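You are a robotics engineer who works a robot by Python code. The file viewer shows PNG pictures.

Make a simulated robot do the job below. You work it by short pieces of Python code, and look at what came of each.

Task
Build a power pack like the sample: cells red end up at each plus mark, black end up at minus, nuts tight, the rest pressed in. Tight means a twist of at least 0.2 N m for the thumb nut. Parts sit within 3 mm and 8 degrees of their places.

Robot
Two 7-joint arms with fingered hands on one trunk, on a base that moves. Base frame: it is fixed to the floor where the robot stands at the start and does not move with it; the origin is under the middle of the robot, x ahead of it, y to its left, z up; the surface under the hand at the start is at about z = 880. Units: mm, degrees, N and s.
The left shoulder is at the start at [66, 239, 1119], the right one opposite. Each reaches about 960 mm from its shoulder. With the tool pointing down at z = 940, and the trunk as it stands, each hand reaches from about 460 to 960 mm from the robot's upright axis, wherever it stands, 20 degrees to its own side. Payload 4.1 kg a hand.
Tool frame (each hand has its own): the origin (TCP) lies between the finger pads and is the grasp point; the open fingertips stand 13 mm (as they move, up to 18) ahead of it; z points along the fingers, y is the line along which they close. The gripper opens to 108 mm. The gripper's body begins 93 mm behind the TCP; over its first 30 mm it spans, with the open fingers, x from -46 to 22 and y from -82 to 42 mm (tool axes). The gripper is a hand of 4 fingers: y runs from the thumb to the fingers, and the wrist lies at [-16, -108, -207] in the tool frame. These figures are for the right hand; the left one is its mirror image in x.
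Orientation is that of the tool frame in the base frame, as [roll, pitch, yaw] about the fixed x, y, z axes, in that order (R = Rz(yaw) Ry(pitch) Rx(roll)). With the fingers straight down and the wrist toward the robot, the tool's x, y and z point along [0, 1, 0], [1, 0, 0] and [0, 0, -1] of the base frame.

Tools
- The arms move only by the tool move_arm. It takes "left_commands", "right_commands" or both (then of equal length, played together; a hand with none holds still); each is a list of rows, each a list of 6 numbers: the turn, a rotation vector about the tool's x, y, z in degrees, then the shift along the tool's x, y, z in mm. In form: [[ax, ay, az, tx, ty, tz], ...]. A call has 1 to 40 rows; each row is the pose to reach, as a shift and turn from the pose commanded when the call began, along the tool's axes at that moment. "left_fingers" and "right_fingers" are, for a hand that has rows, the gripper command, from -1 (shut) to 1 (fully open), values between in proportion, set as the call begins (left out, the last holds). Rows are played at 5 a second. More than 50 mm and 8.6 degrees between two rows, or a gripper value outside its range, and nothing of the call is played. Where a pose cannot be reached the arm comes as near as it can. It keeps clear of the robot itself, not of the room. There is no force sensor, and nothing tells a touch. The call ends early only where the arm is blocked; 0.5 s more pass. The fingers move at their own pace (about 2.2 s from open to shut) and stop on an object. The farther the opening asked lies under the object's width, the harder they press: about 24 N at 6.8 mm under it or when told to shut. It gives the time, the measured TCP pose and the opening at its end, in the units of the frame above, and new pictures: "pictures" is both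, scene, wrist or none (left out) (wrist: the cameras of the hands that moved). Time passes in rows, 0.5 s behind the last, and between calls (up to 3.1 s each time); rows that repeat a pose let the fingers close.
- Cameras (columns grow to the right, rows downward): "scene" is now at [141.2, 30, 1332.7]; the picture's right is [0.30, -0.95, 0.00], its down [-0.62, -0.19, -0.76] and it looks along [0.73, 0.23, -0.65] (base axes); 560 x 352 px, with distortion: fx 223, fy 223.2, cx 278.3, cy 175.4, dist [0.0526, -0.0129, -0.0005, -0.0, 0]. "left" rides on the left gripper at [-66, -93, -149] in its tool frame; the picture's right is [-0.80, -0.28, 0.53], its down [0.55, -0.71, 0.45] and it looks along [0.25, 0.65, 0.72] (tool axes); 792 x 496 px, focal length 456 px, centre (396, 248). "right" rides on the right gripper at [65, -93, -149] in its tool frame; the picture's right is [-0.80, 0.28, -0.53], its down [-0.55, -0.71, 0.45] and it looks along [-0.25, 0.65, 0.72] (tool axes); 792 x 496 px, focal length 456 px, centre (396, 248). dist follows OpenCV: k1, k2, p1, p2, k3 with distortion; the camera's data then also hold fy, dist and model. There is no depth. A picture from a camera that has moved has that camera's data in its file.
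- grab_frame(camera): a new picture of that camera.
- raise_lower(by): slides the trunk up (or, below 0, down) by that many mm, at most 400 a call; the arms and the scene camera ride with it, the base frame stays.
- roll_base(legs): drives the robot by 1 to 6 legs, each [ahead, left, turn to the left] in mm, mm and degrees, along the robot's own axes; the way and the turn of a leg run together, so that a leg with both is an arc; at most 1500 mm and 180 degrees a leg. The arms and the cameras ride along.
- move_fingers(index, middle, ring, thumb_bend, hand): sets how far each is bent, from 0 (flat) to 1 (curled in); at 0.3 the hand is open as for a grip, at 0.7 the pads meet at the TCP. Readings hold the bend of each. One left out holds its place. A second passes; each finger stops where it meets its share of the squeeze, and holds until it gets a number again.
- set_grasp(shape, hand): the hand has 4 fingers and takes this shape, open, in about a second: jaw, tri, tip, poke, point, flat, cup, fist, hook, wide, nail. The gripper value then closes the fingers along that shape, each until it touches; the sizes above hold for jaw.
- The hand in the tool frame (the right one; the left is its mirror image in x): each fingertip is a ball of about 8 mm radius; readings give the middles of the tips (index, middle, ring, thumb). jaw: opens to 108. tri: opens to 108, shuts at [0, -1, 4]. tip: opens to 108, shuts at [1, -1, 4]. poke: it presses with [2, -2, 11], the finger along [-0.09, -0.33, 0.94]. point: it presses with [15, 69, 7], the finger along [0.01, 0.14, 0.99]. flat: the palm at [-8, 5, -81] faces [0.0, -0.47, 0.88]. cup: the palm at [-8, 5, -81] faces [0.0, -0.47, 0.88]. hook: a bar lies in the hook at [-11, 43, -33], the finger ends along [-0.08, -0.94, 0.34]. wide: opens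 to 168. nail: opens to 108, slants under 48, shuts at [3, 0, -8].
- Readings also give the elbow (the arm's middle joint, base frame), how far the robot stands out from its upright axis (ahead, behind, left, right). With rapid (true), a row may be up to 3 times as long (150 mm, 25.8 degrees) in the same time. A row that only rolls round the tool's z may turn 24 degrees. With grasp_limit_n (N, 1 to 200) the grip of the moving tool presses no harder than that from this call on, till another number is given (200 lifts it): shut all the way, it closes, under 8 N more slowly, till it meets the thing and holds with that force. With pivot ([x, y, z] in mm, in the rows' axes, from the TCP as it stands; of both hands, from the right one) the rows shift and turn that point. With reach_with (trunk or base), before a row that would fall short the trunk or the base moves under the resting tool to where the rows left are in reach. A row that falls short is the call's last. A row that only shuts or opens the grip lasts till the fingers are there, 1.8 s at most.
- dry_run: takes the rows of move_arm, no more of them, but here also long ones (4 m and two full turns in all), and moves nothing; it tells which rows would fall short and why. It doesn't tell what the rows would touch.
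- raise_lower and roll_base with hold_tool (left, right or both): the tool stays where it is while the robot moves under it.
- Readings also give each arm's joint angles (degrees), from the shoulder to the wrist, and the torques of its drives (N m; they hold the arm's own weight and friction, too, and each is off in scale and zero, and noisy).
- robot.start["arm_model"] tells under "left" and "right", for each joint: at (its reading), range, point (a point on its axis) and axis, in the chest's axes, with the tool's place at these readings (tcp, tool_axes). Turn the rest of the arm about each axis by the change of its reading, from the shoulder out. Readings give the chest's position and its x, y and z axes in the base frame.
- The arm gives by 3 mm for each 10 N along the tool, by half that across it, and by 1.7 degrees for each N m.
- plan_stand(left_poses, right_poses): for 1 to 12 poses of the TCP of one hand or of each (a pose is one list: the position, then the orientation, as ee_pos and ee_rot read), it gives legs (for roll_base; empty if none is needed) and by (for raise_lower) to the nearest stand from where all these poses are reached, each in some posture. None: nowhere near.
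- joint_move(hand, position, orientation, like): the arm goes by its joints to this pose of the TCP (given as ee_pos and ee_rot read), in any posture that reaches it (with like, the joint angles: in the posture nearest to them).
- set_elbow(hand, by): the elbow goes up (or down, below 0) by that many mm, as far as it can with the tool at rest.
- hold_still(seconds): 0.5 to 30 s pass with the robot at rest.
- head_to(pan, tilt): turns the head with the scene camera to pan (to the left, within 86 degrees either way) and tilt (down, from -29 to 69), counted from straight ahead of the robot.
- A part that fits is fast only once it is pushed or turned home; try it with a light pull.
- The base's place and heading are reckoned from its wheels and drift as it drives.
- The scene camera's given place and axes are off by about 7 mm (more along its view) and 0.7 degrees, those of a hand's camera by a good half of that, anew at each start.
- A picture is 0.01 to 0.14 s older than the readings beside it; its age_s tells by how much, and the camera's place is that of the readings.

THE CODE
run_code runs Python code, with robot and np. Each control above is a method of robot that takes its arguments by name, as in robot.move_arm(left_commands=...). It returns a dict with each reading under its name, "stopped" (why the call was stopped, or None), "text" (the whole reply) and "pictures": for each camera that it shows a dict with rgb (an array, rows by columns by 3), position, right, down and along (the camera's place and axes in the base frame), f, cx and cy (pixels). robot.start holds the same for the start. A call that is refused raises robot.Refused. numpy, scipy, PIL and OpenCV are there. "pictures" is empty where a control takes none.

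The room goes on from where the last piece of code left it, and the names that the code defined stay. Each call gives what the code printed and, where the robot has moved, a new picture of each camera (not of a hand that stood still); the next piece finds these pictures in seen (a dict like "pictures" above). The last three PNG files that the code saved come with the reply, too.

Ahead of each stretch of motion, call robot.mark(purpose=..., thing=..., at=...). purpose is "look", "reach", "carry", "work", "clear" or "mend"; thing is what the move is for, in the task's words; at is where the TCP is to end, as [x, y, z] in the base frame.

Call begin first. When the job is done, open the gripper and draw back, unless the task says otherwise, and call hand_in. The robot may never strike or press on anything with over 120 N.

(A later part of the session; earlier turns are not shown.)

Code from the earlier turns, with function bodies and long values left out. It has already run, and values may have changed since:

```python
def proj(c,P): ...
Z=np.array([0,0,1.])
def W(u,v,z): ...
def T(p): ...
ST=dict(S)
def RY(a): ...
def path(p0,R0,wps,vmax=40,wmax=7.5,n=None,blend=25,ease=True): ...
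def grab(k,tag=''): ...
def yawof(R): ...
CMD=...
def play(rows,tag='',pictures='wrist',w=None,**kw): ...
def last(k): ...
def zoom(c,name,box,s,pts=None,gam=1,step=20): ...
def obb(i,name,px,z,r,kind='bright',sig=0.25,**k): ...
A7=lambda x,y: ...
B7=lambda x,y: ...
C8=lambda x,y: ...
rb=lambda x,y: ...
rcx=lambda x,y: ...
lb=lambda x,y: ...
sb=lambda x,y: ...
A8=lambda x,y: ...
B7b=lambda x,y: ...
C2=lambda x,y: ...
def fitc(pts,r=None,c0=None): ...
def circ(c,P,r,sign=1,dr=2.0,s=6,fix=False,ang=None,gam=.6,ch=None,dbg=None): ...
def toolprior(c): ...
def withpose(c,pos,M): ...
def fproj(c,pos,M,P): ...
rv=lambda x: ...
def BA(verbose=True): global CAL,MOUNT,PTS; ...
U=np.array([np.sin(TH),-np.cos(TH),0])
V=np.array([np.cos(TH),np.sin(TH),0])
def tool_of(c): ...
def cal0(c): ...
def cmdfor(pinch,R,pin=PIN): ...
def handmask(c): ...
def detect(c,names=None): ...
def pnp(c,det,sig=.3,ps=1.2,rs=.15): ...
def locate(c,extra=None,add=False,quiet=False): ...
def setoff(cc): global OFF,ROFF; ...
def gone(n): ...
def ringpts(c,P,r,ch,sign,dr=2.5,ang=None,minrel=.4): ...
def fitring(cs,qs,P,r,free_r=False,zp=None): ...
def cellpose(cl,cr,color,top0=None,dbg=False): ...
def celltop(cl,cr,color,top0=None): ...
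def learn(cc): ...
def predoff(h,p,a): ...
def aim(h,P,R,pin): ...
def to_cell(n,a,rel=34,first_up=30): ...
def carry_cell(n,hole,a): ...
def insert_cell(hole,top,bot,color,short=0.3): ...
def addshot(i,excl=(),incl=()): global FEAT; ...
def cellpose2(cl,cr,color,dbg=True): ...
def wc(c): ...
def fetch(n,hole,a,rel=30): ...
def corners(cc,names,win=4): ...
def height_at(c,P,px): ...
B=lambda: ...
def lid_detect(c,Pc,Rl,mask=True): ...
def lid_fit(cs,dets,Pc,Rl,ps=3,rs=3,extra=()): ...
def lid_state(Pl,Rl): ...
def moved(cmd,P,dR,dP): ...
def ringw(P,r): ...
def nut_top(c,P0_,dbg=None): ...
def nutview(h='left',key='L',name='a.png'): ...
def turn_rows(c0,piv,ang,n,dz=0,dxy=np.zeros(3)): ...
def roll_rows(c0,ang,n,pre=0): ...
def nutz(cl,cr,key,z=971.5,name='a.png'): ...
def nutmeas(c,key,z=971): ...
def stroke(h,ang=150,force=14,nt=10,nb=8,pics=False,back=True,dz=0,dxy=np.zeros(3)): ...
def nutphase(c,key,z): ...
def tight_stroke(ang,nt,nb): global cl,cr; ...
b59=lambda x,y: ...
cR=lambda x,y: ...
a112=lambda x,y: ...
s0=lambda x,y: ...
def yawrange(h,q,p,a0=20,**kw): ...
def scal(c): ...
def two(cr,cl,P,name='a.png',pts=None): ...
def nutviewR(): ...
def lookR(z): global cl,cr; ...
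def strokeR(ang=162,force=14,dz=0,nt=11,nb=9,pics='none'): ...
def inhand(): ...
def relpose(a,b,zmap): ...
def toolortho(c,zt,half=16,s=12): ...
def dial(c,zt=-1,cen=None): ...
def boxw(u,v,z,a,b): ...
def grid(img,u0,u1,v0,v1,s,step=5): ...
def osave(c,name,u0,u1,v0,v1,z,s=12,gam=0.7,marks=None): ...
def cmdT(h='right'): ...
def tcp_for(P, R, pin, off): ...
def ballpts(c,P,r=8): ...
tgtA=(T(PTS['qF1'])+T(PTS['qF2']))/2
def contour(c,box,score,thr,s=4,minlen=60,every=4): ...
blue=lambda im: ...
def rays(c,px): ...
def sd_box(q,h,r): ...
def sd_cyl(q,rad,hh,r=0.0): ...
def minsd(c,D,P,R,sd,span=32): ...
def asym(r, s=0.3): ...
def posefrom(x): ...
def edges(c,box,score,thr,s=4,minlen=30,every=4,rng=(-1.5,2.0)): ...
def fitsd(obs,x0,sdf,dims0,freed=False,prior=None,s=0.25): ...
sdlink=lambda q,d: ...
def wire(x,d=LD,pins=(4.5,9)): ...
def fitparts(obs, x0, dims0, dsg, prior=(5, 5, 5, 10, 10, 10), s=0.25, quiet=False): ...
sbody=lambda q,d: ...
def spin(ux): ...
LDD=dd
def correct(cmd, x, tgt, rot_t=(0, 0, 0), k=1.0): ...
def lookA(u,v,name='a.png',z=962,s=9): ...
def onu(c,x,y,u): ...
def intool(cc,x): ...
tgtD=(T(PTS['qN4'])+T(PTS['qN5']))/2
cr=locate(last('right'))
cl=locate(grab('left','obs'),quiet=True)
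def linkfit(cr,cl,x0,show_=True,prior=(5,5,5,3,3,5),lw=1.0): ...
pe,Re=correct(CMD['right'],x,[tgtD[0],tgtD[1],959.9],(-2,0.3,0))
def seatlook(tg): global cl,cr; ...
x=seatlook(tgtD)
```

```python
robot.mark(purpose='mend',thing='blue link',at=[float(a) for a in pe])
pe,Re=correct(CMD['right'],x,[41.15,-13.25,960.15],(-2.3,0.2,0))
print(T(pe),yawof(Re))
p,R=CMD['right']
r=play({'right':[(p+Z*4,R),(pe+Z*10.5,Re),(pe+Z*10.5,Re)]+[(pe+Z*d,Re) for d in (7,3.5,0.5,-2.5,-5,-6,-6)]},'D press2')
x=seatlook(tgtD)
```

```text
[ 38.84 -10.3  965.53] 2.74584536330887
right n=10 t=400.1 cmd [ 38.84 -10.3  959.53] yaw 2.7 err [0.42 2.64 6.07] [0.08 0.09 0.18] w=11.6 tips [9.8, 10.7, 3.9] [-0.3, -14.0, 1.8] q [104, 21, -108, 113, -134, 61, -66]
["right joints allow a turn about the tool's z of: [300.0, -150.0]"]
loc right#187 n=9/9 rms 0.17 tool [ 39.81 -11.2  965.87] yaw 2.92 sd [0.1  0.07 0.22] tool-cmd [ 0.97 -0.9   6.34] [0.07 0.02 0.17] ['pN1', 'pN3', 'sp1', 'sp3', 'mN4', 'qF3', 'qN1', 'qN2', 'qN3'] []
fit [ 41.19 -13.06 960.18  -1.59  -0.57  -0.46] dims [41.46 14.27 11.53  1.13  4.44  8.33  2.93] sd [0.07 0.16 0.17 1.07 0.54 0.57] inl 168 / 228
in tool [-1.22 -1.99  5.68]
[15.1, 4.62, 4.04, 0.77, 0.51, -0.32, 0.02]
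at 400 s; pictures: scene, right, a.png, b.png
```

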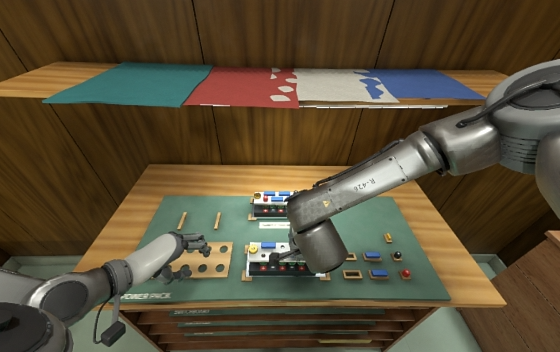

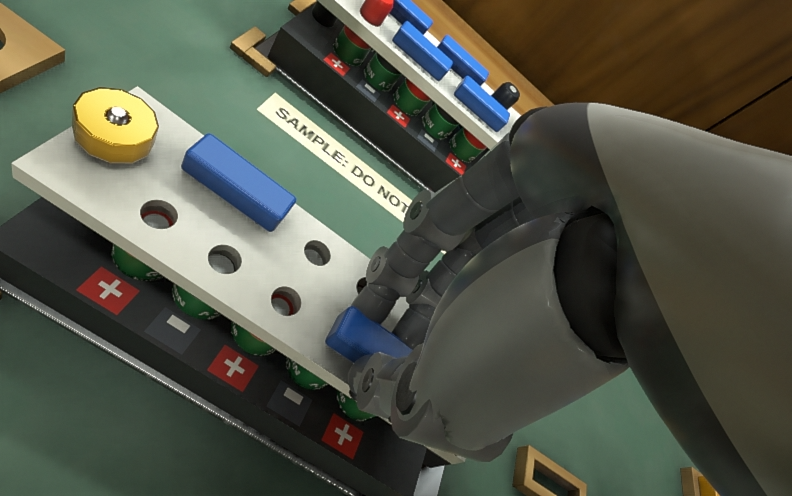

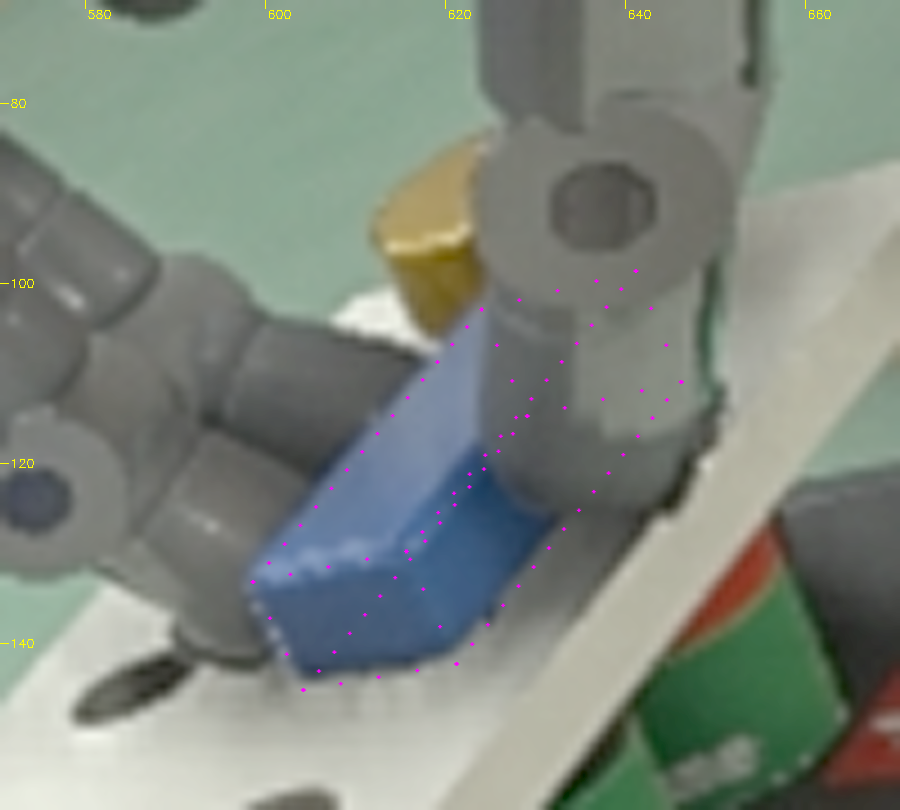

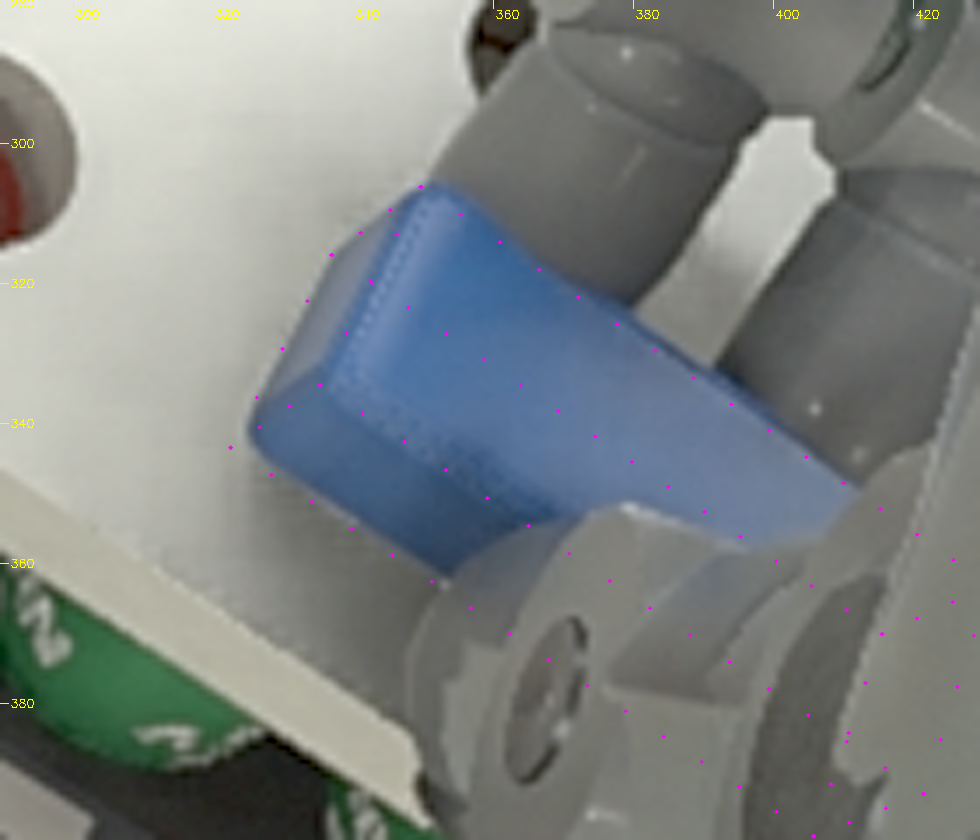

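```python
robot.mark(purpose='work',thing='blue link',at=[float(a) for a in pe])
r=play({'right':[(pe+Z*d,Re) for d in (-2.5,0.3,1.3)]},'D pull3')
x=seatlook(tgtD)
```

```text
right n=3 t=401.2 cmd [ 38.84 -10.3  966.83] yaw 2.7 err [ 0.65  1.73 -0.83] [-0.02  0.08  0.18] w=10.6 tips [10.5, 12.6, 3.7] [-0.3, -14.0, 1.8] q [104, 21, -108, 114, -134, 61, -66]
["right joints allow a turn about the tool's z of: [300.0, -140.0]"]
loc right#189 n=9/9 rms 0.16 tool [ 39.98 -11.45 967.24] yaw 2.90 sd [0.1  0.07 0.22] tool-cmd [ 1.13 -1.15  0.41] [-0.05 -0.01  0.15] ['pN1', 'pN3', 'sp1', 'sp3', 'mN4', 'qF3', 'qN1', 'qN2', 'qN3'] []
fit [ 41.19 -13.15 960.33  -1.    -0.83  -0.39] dims [41.46 14.27 11.53  1.13  4.44  8.33  2.93] sd [0.08 0.17 0.18 1.07 0.6  0.58] inl 165 / 229
in tool [-1.04 -1.82  6.91]
[20.32, 9.45, 7.38, 0.86, 0.0, 0.4, 0.06]
at 401 s; pictures: scene, a.png, b.png
```

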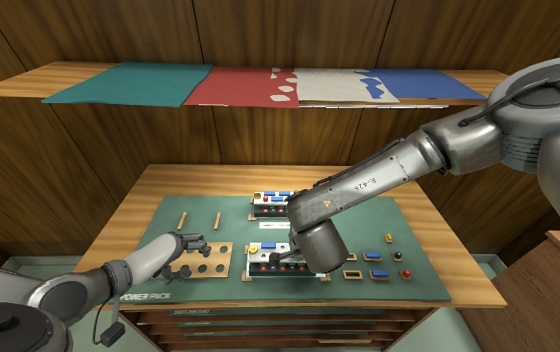

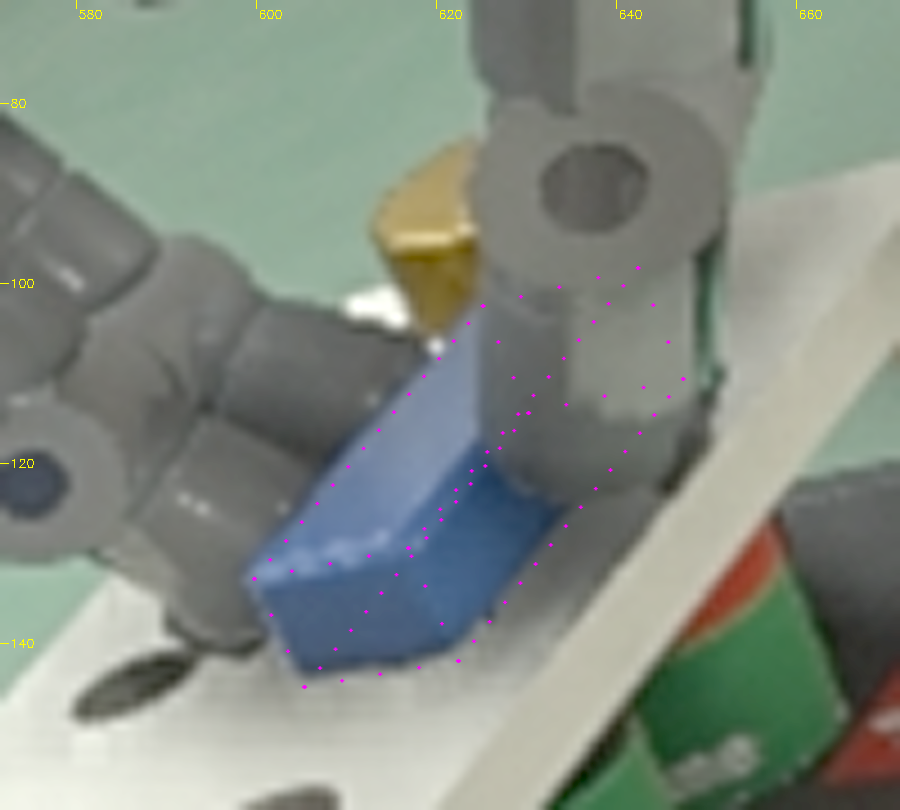

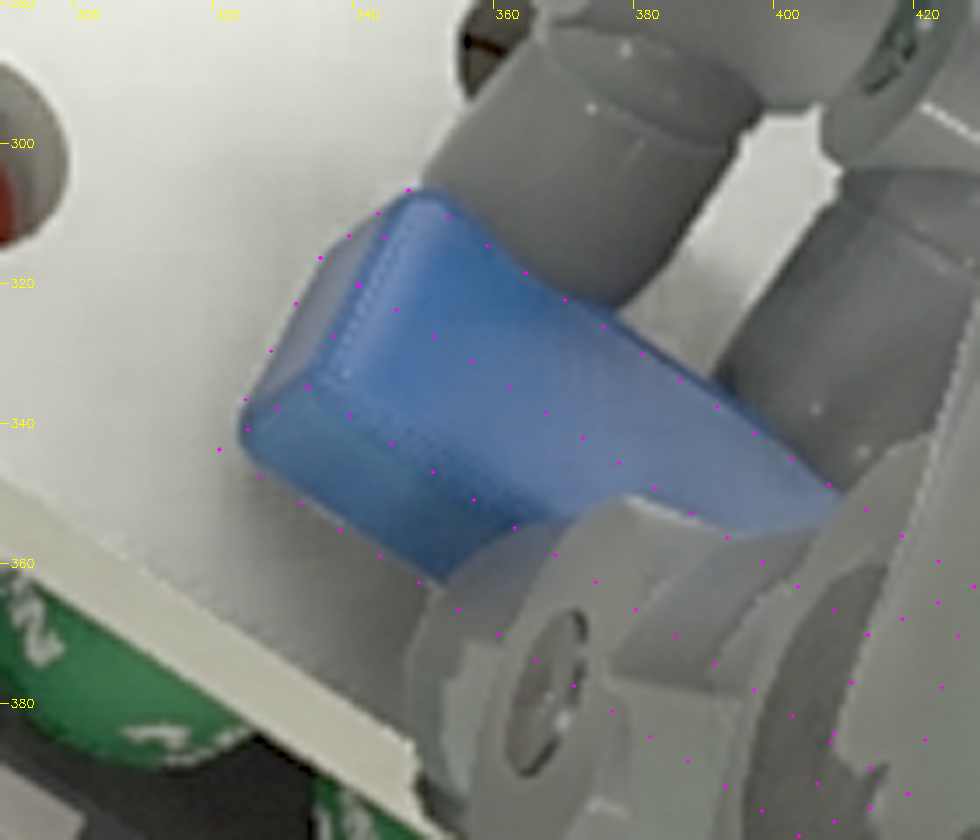

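```python
p,R=CMD['right']
R0=RY(2.7)
pg=W(272.4,16.9,916.6)
robot.mark(purpose='clear',thing='blue link',at=[float(a) for a in p+Z*25])
r=play({'right':[(p-Z*1.5,R),(p-Z*1.5,R),(p+Z*3,R),(p+Z*14,R)]},'rel D',w={'right':30},pictures='none')
robot.mark(purpose='reach',thing='blue link',at=[float(a) for a in pg])
p,R=CMD['right']
rows=path(p,R,[(W(48,-9,1000),R0),(W(245,15,1000),R0),(pg+Z*45,R0),(pg+Z*14,R0)],vmax=44,blend=25)+[(pg+Z*5,R0),(pg,R0)]
r=play({'right':rows},'at k2')
c=last('right'); cl=locate(grab('left','obs'),quiet=True); cr=cal0(c)
print('D',fitparts([(cl,edges(cl,(595,100,652,150),blue,0.12),sbody,1)],[41.2,-13.1,960.1,-1,0,0],LDD,[0]*7,prior=(0.3,2,2,1,1,1))[0])
x=linkfit(cr,cl,[275.6,15,908.7,-2,0,0],prior=(5,5,0.7,2,2,3),lw=0.5)
```

```text
right n=4 t=402.5 cmd [ 38.84 -10.3  980.83] yaw 2.7 err [ 1.36 -0.29  1.77] [-0.01 -0.11  0.28] w=31.8 tips [10.2, 22.8, 4.5] [-1.6, -23.3, 3.4] q [106, 22, -107, 115, -132, 61, -67]
["right joints allow a turn about the tool's z of: [290.0, -140.0]"]
right n=11 t=405.1 cmd [272.4  16.9 916.6] yaw 2.7 err [0.05 1.45 0.1 ] [ 0.01 -0.2   0.22] w=32.1 tips [10.2, 22.8, 4.5] [-1.0, -24.2, 3.2] q [96, 48, -121, 110, -148, 37, -80]
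["right joints allow a turn about the tool's z of: [320.0, -100.0]"]
fit [ 41.14 -13.35 960.3    0.27  -0.09   0.13] dims [41.46 14.27 11.53  1.13  4.44  8.33  2.93] sd [0.29 0.22 0.17 0.72 0.25 0.3 ] inl 91 / 104
D [ 41.14 -13.35 960.3    0.27  -0.09   0.13]
fit [274.7   17.34 909.55  -3.2   -1.44  -1.49] dims [41.46 14.27 11.53  1.13  4.44  8.33  2.93] sd [0.09 0.16 0.25 1.58 0.65 0.44] inl 175 / 275
in tool [-2.51 -1.28  7.54]
at 405 s; pictures: scene, right, a.png, b.png
```

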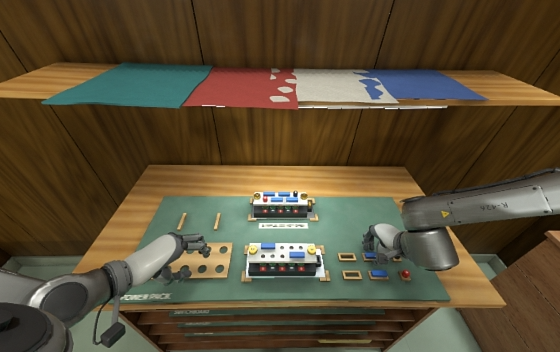

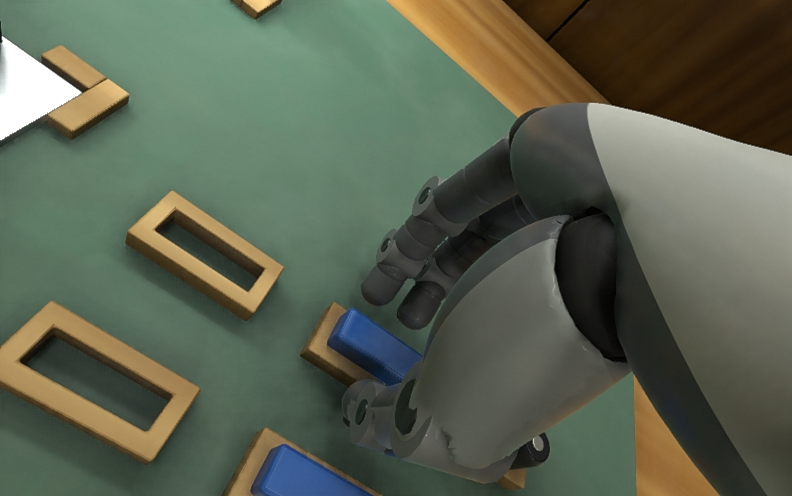

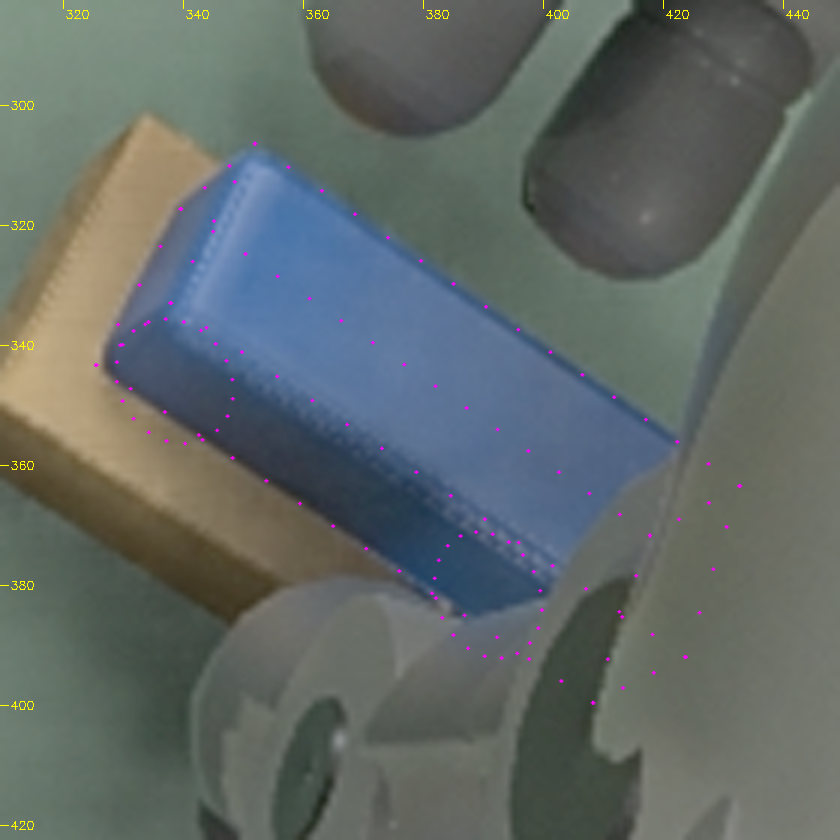

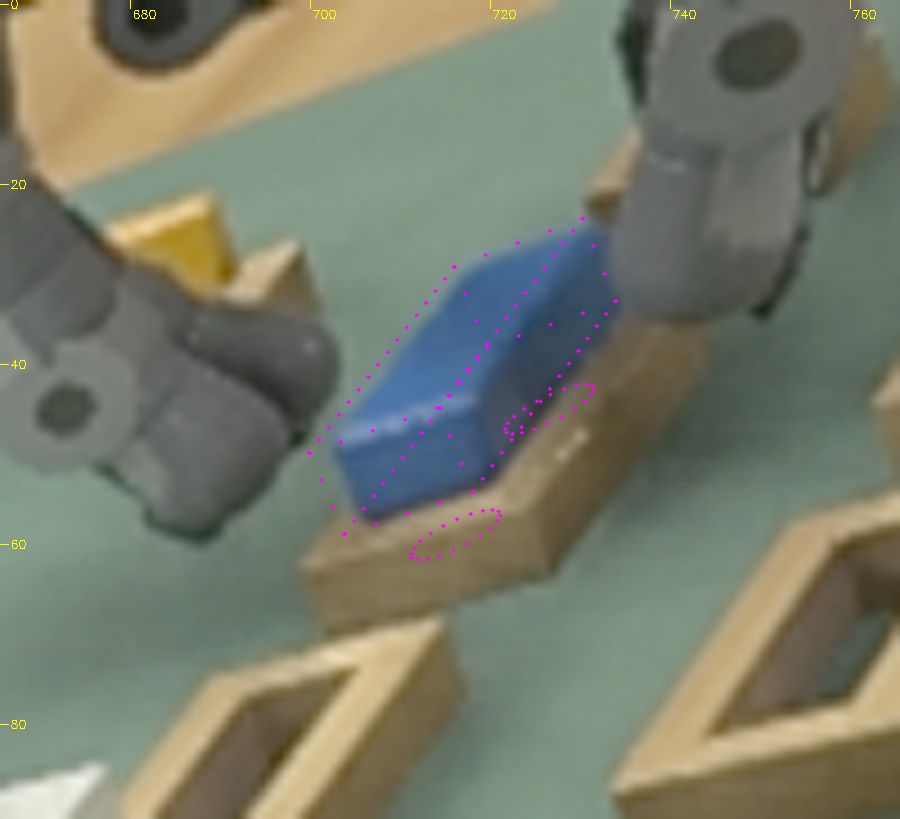

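```python
c_k2=c
p,R=CMD['right']; p=p-1.0*U
r=play({'right':[(p,R)]*5},'grip k2',w={'right':0},grasp_limit_n=20,pictures='none')
print(ST['right_fingertips'])
assert ST['right_gripper_width']>6
tgtB=(T(PTS['qF3'])+T(PTS['qF4']))/2
ph=W(tgtB[0]-3.5-1.0,tgtB[1]+0.5+2.8,985)
robot.mark(purpose='carry',thing='blue link',at=[float(x) for x in W(tgtB[0]-3.5,tgtB[1],967)])
rows=[(p+Z*d,R) for d in (3,9,18)]
rows+=path(p+Z*18,R,[(W(255,17,1006),R),(W(tgtB[0]+10,16,1006),R),(ph,R)],vmax=44,blend=30)
r=play({'right':rows},'hover B')
cr=locate(last('right')); cl=locate(grab('left','obs'),quiet=True)
tp,tR=tool_of(cr)[:2]
x=linkfit(cr,cl,np.r_[T(tp+tR@np.array([-3.5,-1.3,7.4])),-2,0,0])
```

```text
right n=5 t=406.6 cmd [271.4  16.9 916.6] yaw 2.7 err [ 1.82  0.57 -0.1 ] [ 0.01 -0.2   0.22] w=10.0 tips [9.1, 12.4, 5.1] [0.0, -14.1, 2.8] q [95, 47, -121, 110, -148, 37, -79]
["right joints allow a turn about the tool's z of: [320.0, -110.0]"]
[[9.1, 12.4, 5.1], [-8.8, 10.5, 3.7], [-27.4, -7.9, -62.9], [0.0, -14.1, 2.8]]
right n=12 t=409.5 cmd [  9.48  16.6  985.  ] yaw 2.7 err [0.84 2.12 1.2 ] [-0.1   0.1   0.12] w=7.9 tips [8.6, 11.0, 4.9] [0.0, -14.1, 2.8] q [105, 19, -105, 107, -128, 58, -73]
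["right joints allow a turn about the tool's z of: [290.0, -140.0]"]
loc right#193 n=8/8 rms 0.19 tool [ 10.07  16.   986.24] yaw 2.90 sd [0.09 0.1  0.25] tool-cmd [ 0.58 -0.6   1.24] [-0.18  0.14  0.2 ] ['pN1', 'pN3', 'sp1', 'sp3', 'qF3', 'qN1', 'qN2', 'qN3'] []
fit [ 13.95  14.9  978.58  -1.95  -0.27   4.07] dims [41.46 14.27 11.53  1.13  4.44  8.33  2.93] sd [0.07 0.16 0.17 0.95 0.65 0.58] inl 152 / 232
in tool [-3.84 -1.27  7.66]
at 409 s; pictures: scene, right, a.png, b.png
```

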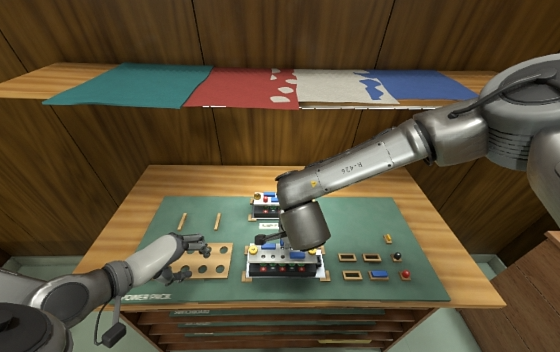

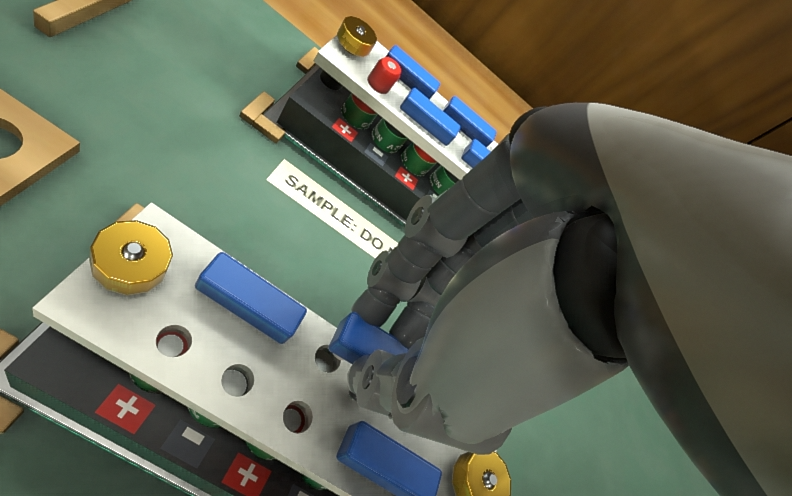

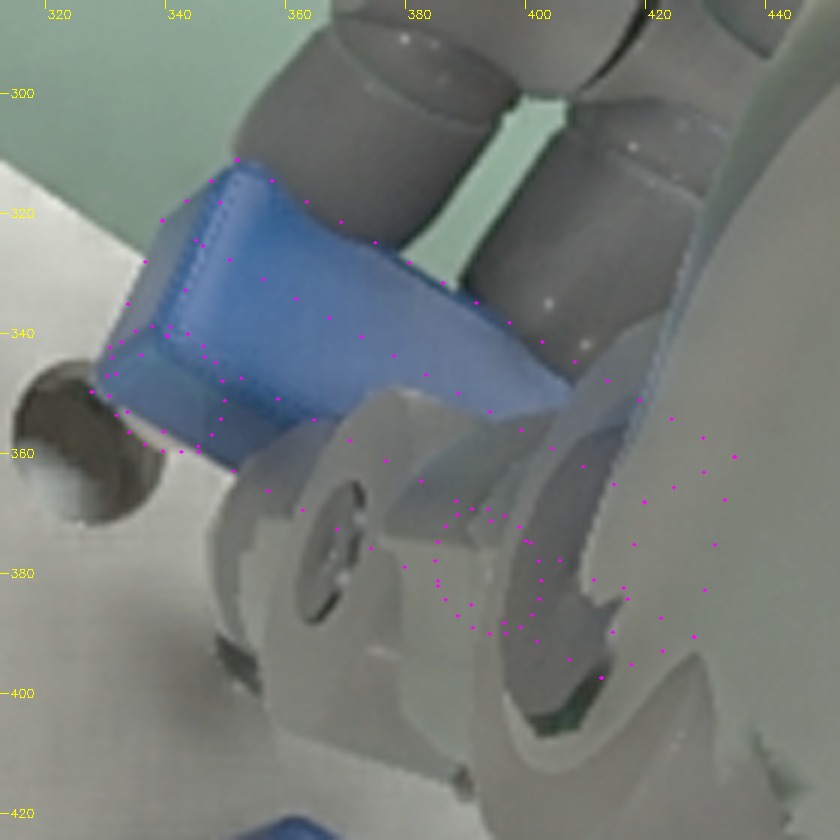

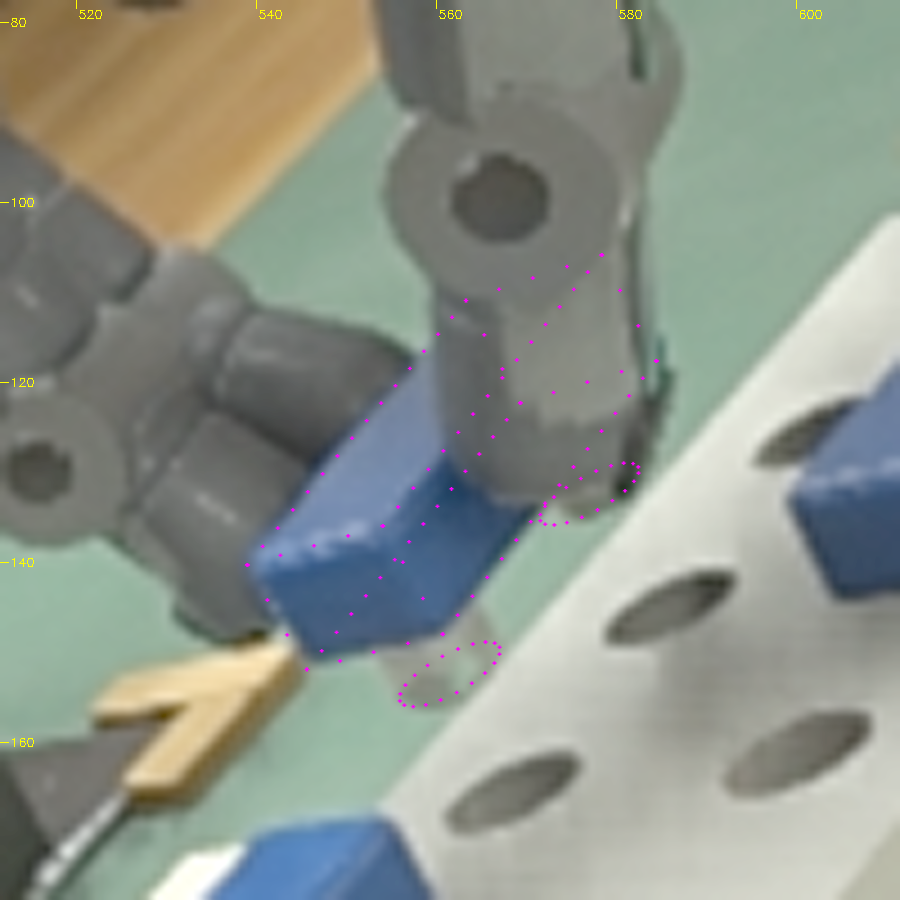

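```python
pe,Re=correct(CMD['right'],x,[tgtB[0]+0.2,tgtB[1]+0.4,960.1],(-2,-0.2,0))
print(T(pe),yawof(Re))
r=play({'right':[(pe+Z*d,Re) for d in (15,11,7.5,4.5,2,0)]},'B in',pictures='none')
robot.mark(purpose='work',thing='blue link',at=[float(a) for a in pe])
assert np.abs(np.array(ST['right_ee_pos'])-pe).max()<4.5
r=play({'right':[(pe-Z*d,Re) for d in (2,4,5.5,5.5)]},'B press')
x=seatlook(tgtB)
```

```text
[  9.86  15.72 966.52] -1.370406545732855
right n=6 t=411.2 cmd [  9.86  15.72 966.52] yaw -1.4 err [0.89 1.71 0.98] [0.35 0.19 0.09] w=7.9 tips [8.6, 11.0, 4.9] [0.0, -14.1, 2.8] q [103, 17, -105, 106, -129, 62, -68]
["right joints allow a turn about the tool's z of: [290.0, -150.0]"]
right n=4 t=412.5 cmd [  9.86  15.72 961.02] yaw -1.4 err [-0.09  1.92  5.88] [0.45 0.29 0.09] w=8.1 tips [8.6, 11.0, 4.9] [0.0, -14.1, 2.8] q [103, 17, -105, 106, -130, 62, -68]
["right joints allow a turn about the tool's z of: [290.0, -150.0]"]
loc right#195 n=7/7 rms 0.22 tool [ 10.59  15.51 966.67] yaw -1.17 sd [0.09 0.07 0.24] tool-cmd [ 0.74 -0.21  5.65] [0.33 0.34 0.2 ] ['pN1', 'pN3', 'sp1', 'sp3', 'qN1', 'qN2', 'qN3'] []
fit [ 14.06  13.79 960.93  -0.3   -3.79  -2.63] dims [41.46 14.27 11.53  1.13  4.44  8.33  2.93] sd [0.08 0.14 0.15 1.25 0.51 0.51] inl 125 / 240
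in tool [-3.53 -1.68  5.71]
[16.04, 5.43, 4.52, 1.58, 1.05, -0.28, 0.01]
at 412 s; pictures: scene, right, a.png, b.png
```

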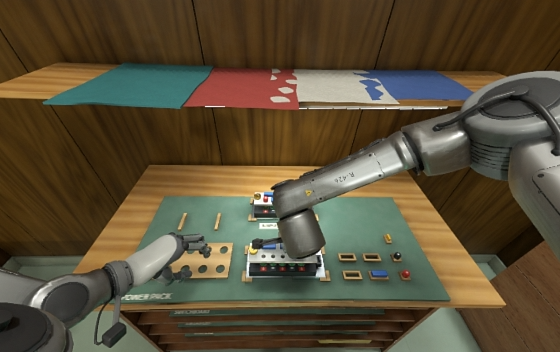

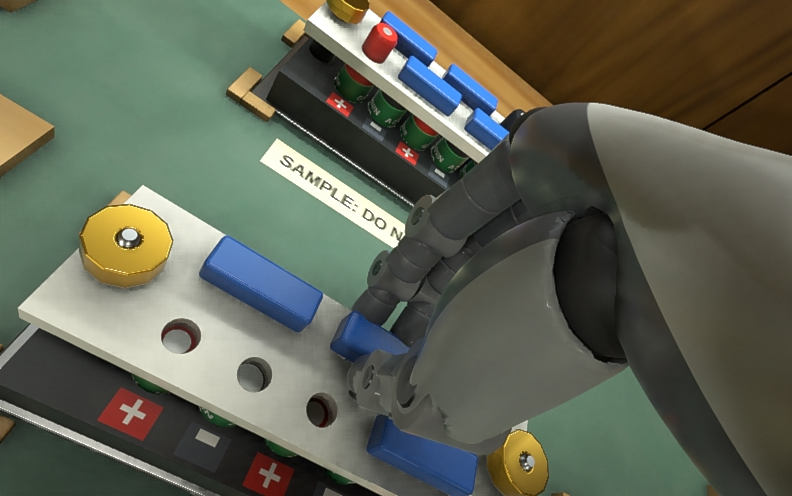

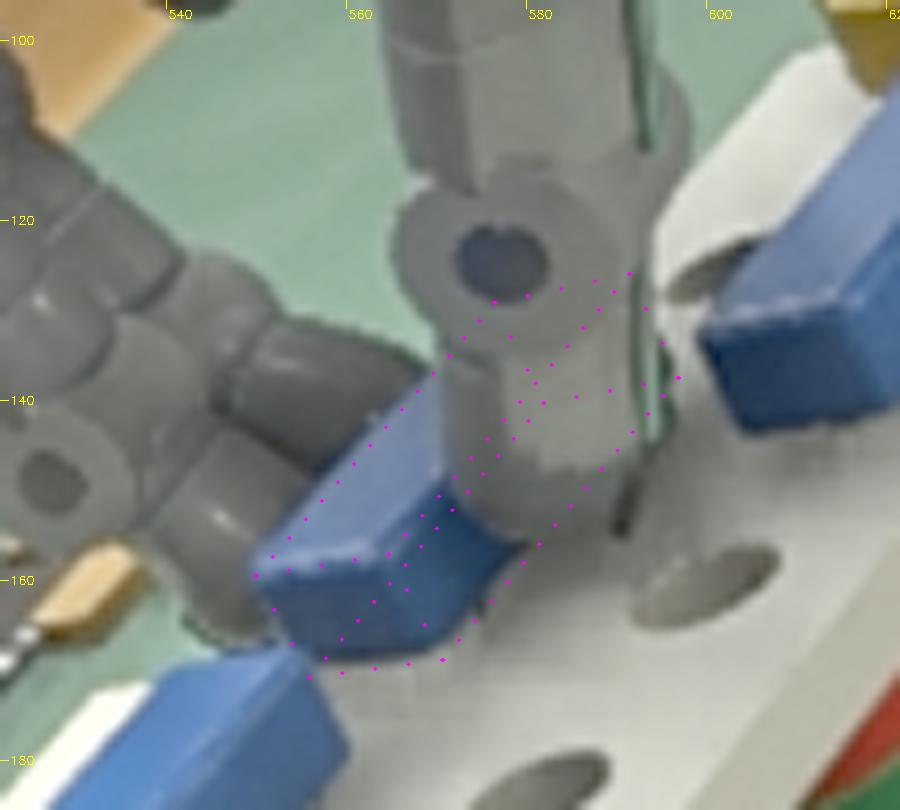

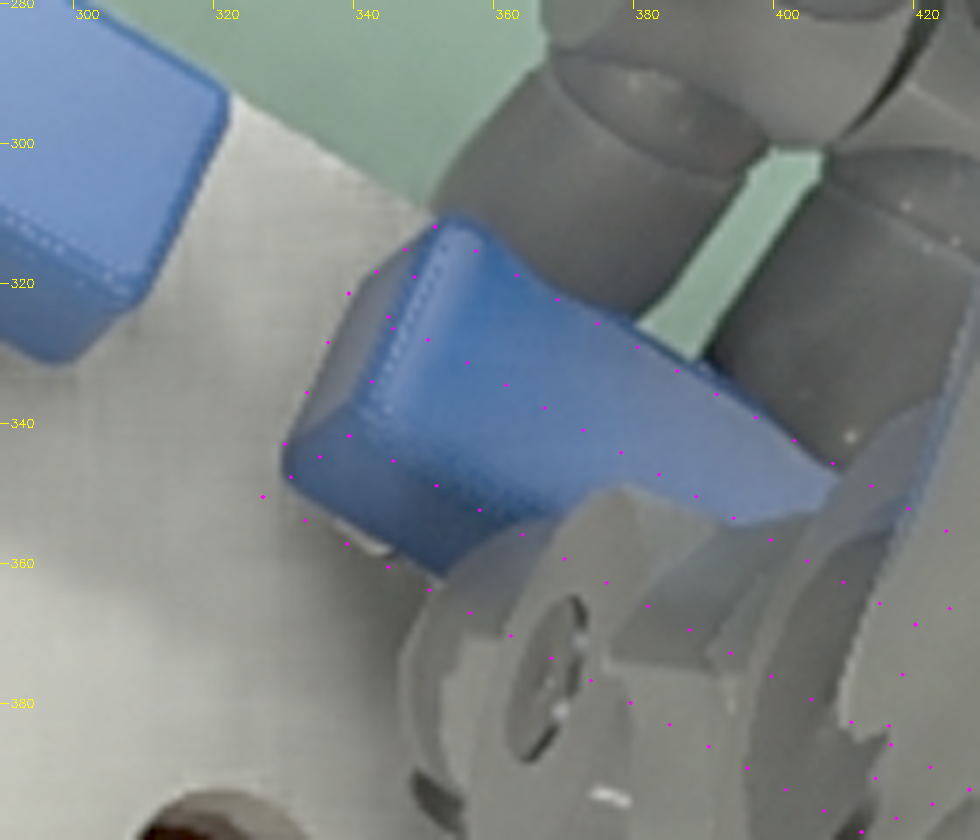

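```python
def linkobs(cr,cl,x0,others=(),tol=2.0,lw=1.0):
    w_=wire(x0,LDD,None); obs=[]
    for c_,thr,w in ((cr,0.10,1.0),(cl,0.12,lw)):
        pp=proj(c_,w_); b=(int(max(pp[:,0].min()-8,0)),int(max(pp[:,1].min()-8,0)),int(min(pp[:,0].max()+8,792)),int(min(pp[:,1].max()+8,496)))
        e=edges(c_,b,blue,thr); D=rays(c_,e)
        P,R=posefrom(x0); ok=np.abs(minsd(c_,D,P,R,lambda q:sbody(q,LDD)))<tol
        for o in others:
            P,R=posefrom([o[0],o[1],960.15,0,0,0]); ok&=minsd(c_,D,P,R,lambda q:sbody(q,LDD))>1.0
        obs.append((c_,e[ok],sbody,w))
    return obs
obs=linkobs(cr,cl,[14.1,13.8,960.4,-1,0,0],[tgtA,tgtD],tol=1.5)
x,dd,r=fitparts(obs,[14.1,13.8,960.4,-1,0,0],LDD,[0]*7,prior=(5,5,5,3,3,5))
for k,(c_,e,_,_) in enumerate(obs):
    pc=proj(c_,[posefrom(x)[0]])[0].astype(int); h=(55,35)[k]
    zoom(c_,('a.png','b.png')[k],(pc[0]-h,pc[1]-h,pc[0]+h,pc[1]+h),(9,14)[k],e,gam=0.55)
for nm,tg in (('A',tgtA),('D',tgtD)):
    o=linkobs(cr,cl,[tg[0],tg[1],960.1,-1,0,0],[t for t in (tgtA,tgtB,tgtD) if t is not tg],tol=1.5)
    print(nm); fitparts(o,[tg[0],tg[1],960.1,-1,0,0],LDD,[0]*7,prior=(5,5,5,3,3,5))
```

```text
fit [ 14.28  14.31 960.12   0.35  -0.1   -0.28] dims [41.46 14.27 11.53  1.13  4.44  8.33  2.93] sd [0.08 0.18 0.21 1.14 0.74 0.62] inl 132 / 181
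A
fit [-39.84  13.92 960.18  -1.63  -0.5   -0.59] dims [41.46 14.27 11.53  1.13  4.44  8.33  2.93] sd [0.04 0.06 0.08 0.81 0.32 0.26] inl 296 / 307
D
fit [ 41.39 -13.47 960.26  -0.12  -0.09  -0.32] dims [41.46 14.27 11.53  1.13  4.44  8.33  2.93] sd [0.07 0.05 0.07 0.65 0.19 0.18] inl 274 / 308
at 412 s; pictures: a.png, b.png
```

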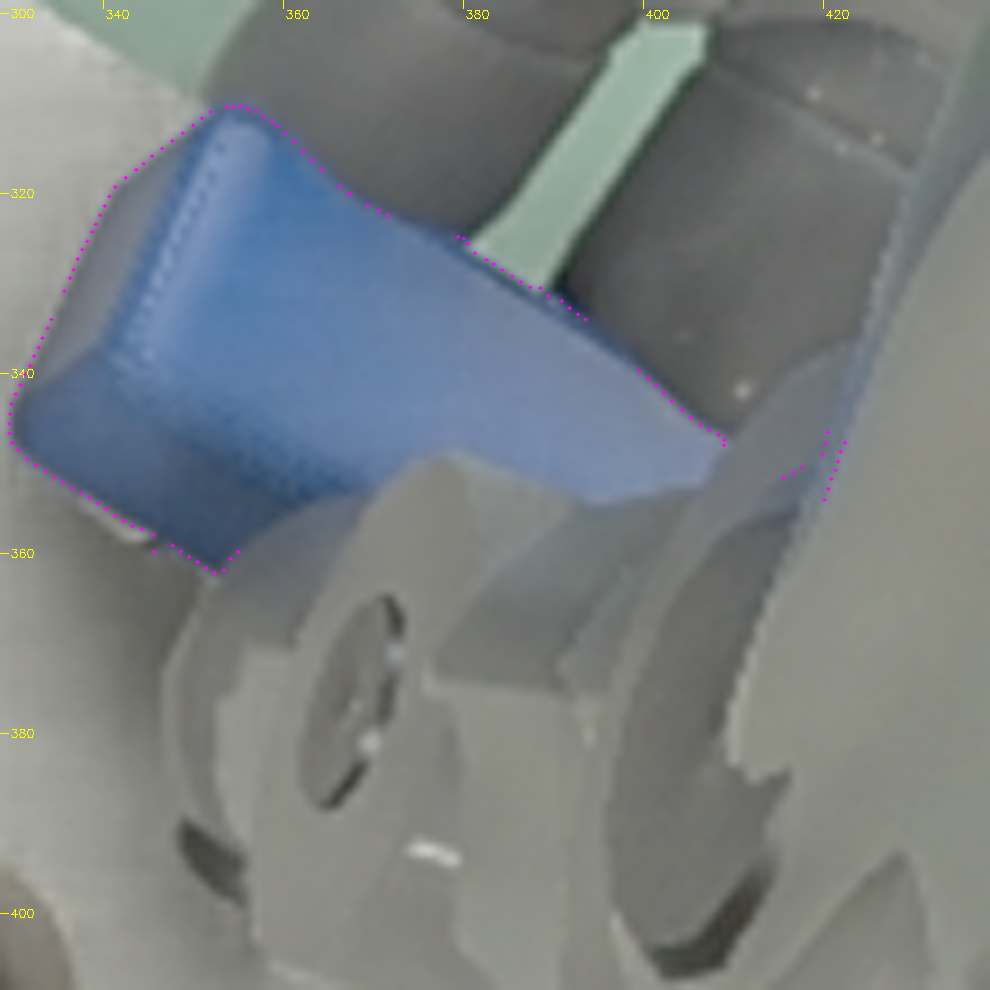

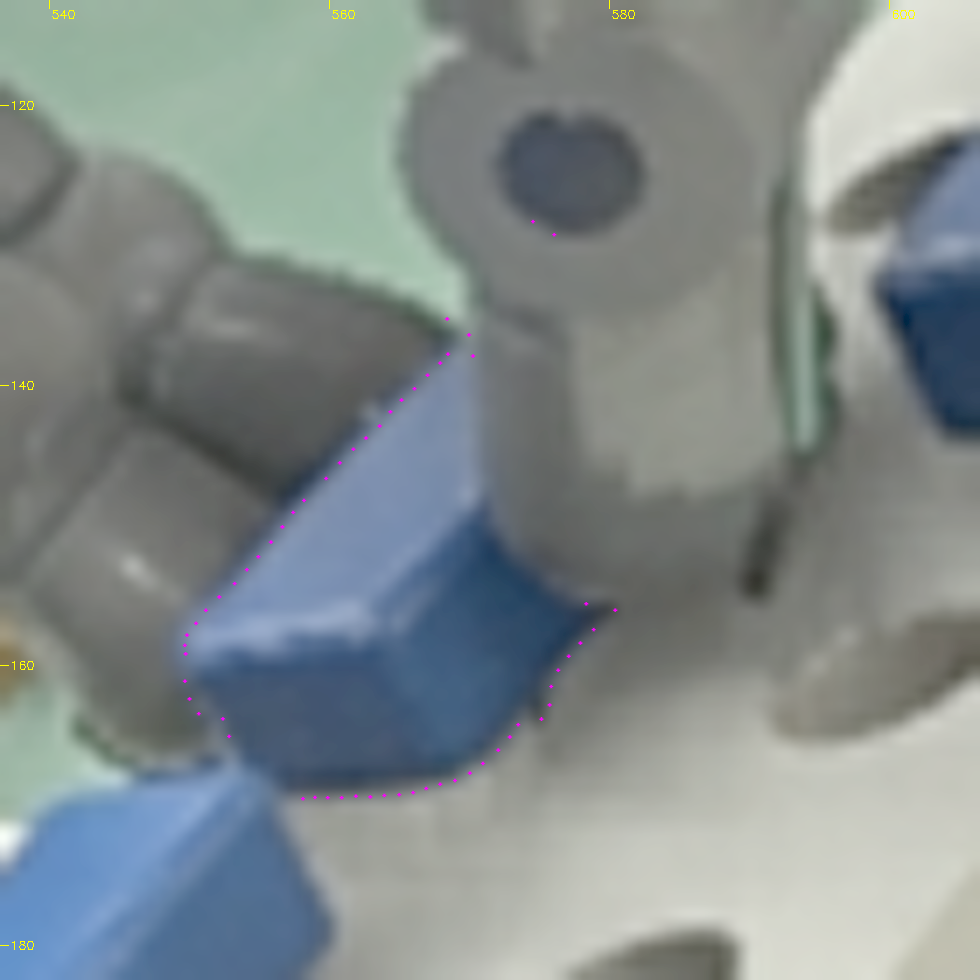

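```python
pe=pe-0.3*V
r=play({'right':[(pe+Z*d,Re) for d in (-2,1.0,2.0)]},'B pull')
def seat2(tg,others,z0=960.4):
    global cr,cl
    cr=locate(last('right')); cl=locate(grab('left','obs'),quiet=True)
    x=np.array([tg[0]+0.2,tg[1]+0.5,z0,-1,0,0])
    for tol in (2.5,1.2):
        x,dd,r=fitparts(linkobs(cr,cl,x,others,tol=tol),np.r_[x[:3],-1,0,0],LDD,[0]*7,prior=(5,5,5,2,1.5,3),quiet=tol>2)
    print('in tool',intool(cr,x), ST['right_joint torques'])
    lookA(*tg[:2])
    zoom(cr,'b.png',(290,280,430,400),7,proj(cr,wire([tg[0],tg[1],959.9,0,0,0],LDD,None)),gam=0.6)
    return x
x=seat2(tgtB,[tgtA,tgtD])
```

```text
right n=3 t=413.6 cmd [  9.86  15.42 968.52] yaw -1.4 err [ 1.36  2.17 -1.52] [0.35 0.29 0.09] w=8.4 tips [10.3, 12.1, 5.4] [0.0, -14.1, 2.8] q [103, 17, -105, 106, -130, 62, -68]
["right joints allow a turn about the tool's z of: [290.0, -150.0]"]
loc right#197 n=7/7 rms 0.20 tool [ 10.63  15.13 967.77] yaw -1.18 sd [0.09 0.07 0.24] tool-cmd [ 0.77 -0.29 -0.75] [0.21 0.29 0.19] ['pN1', 'pN3', 'sp1', 'sp3', 'qN1', 'qN2', 'qN3'] []
fit [ 14.28  14.24 960.25  -1.03  -0.97  -0.87] dims [41.46 14.27 11.53  1.13  4.44  8.33  2.93] sd [0.08 0.14 0.16 1.07 0.54 0.53] inl 132 / 169
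in tool [-3.71 -0.84  7.5 ] [20.22, 7.12, 8.04, 1.09, 0.87, 0.24, 0.0]
at 414 s; pictures: scene, a.png, b.png
```

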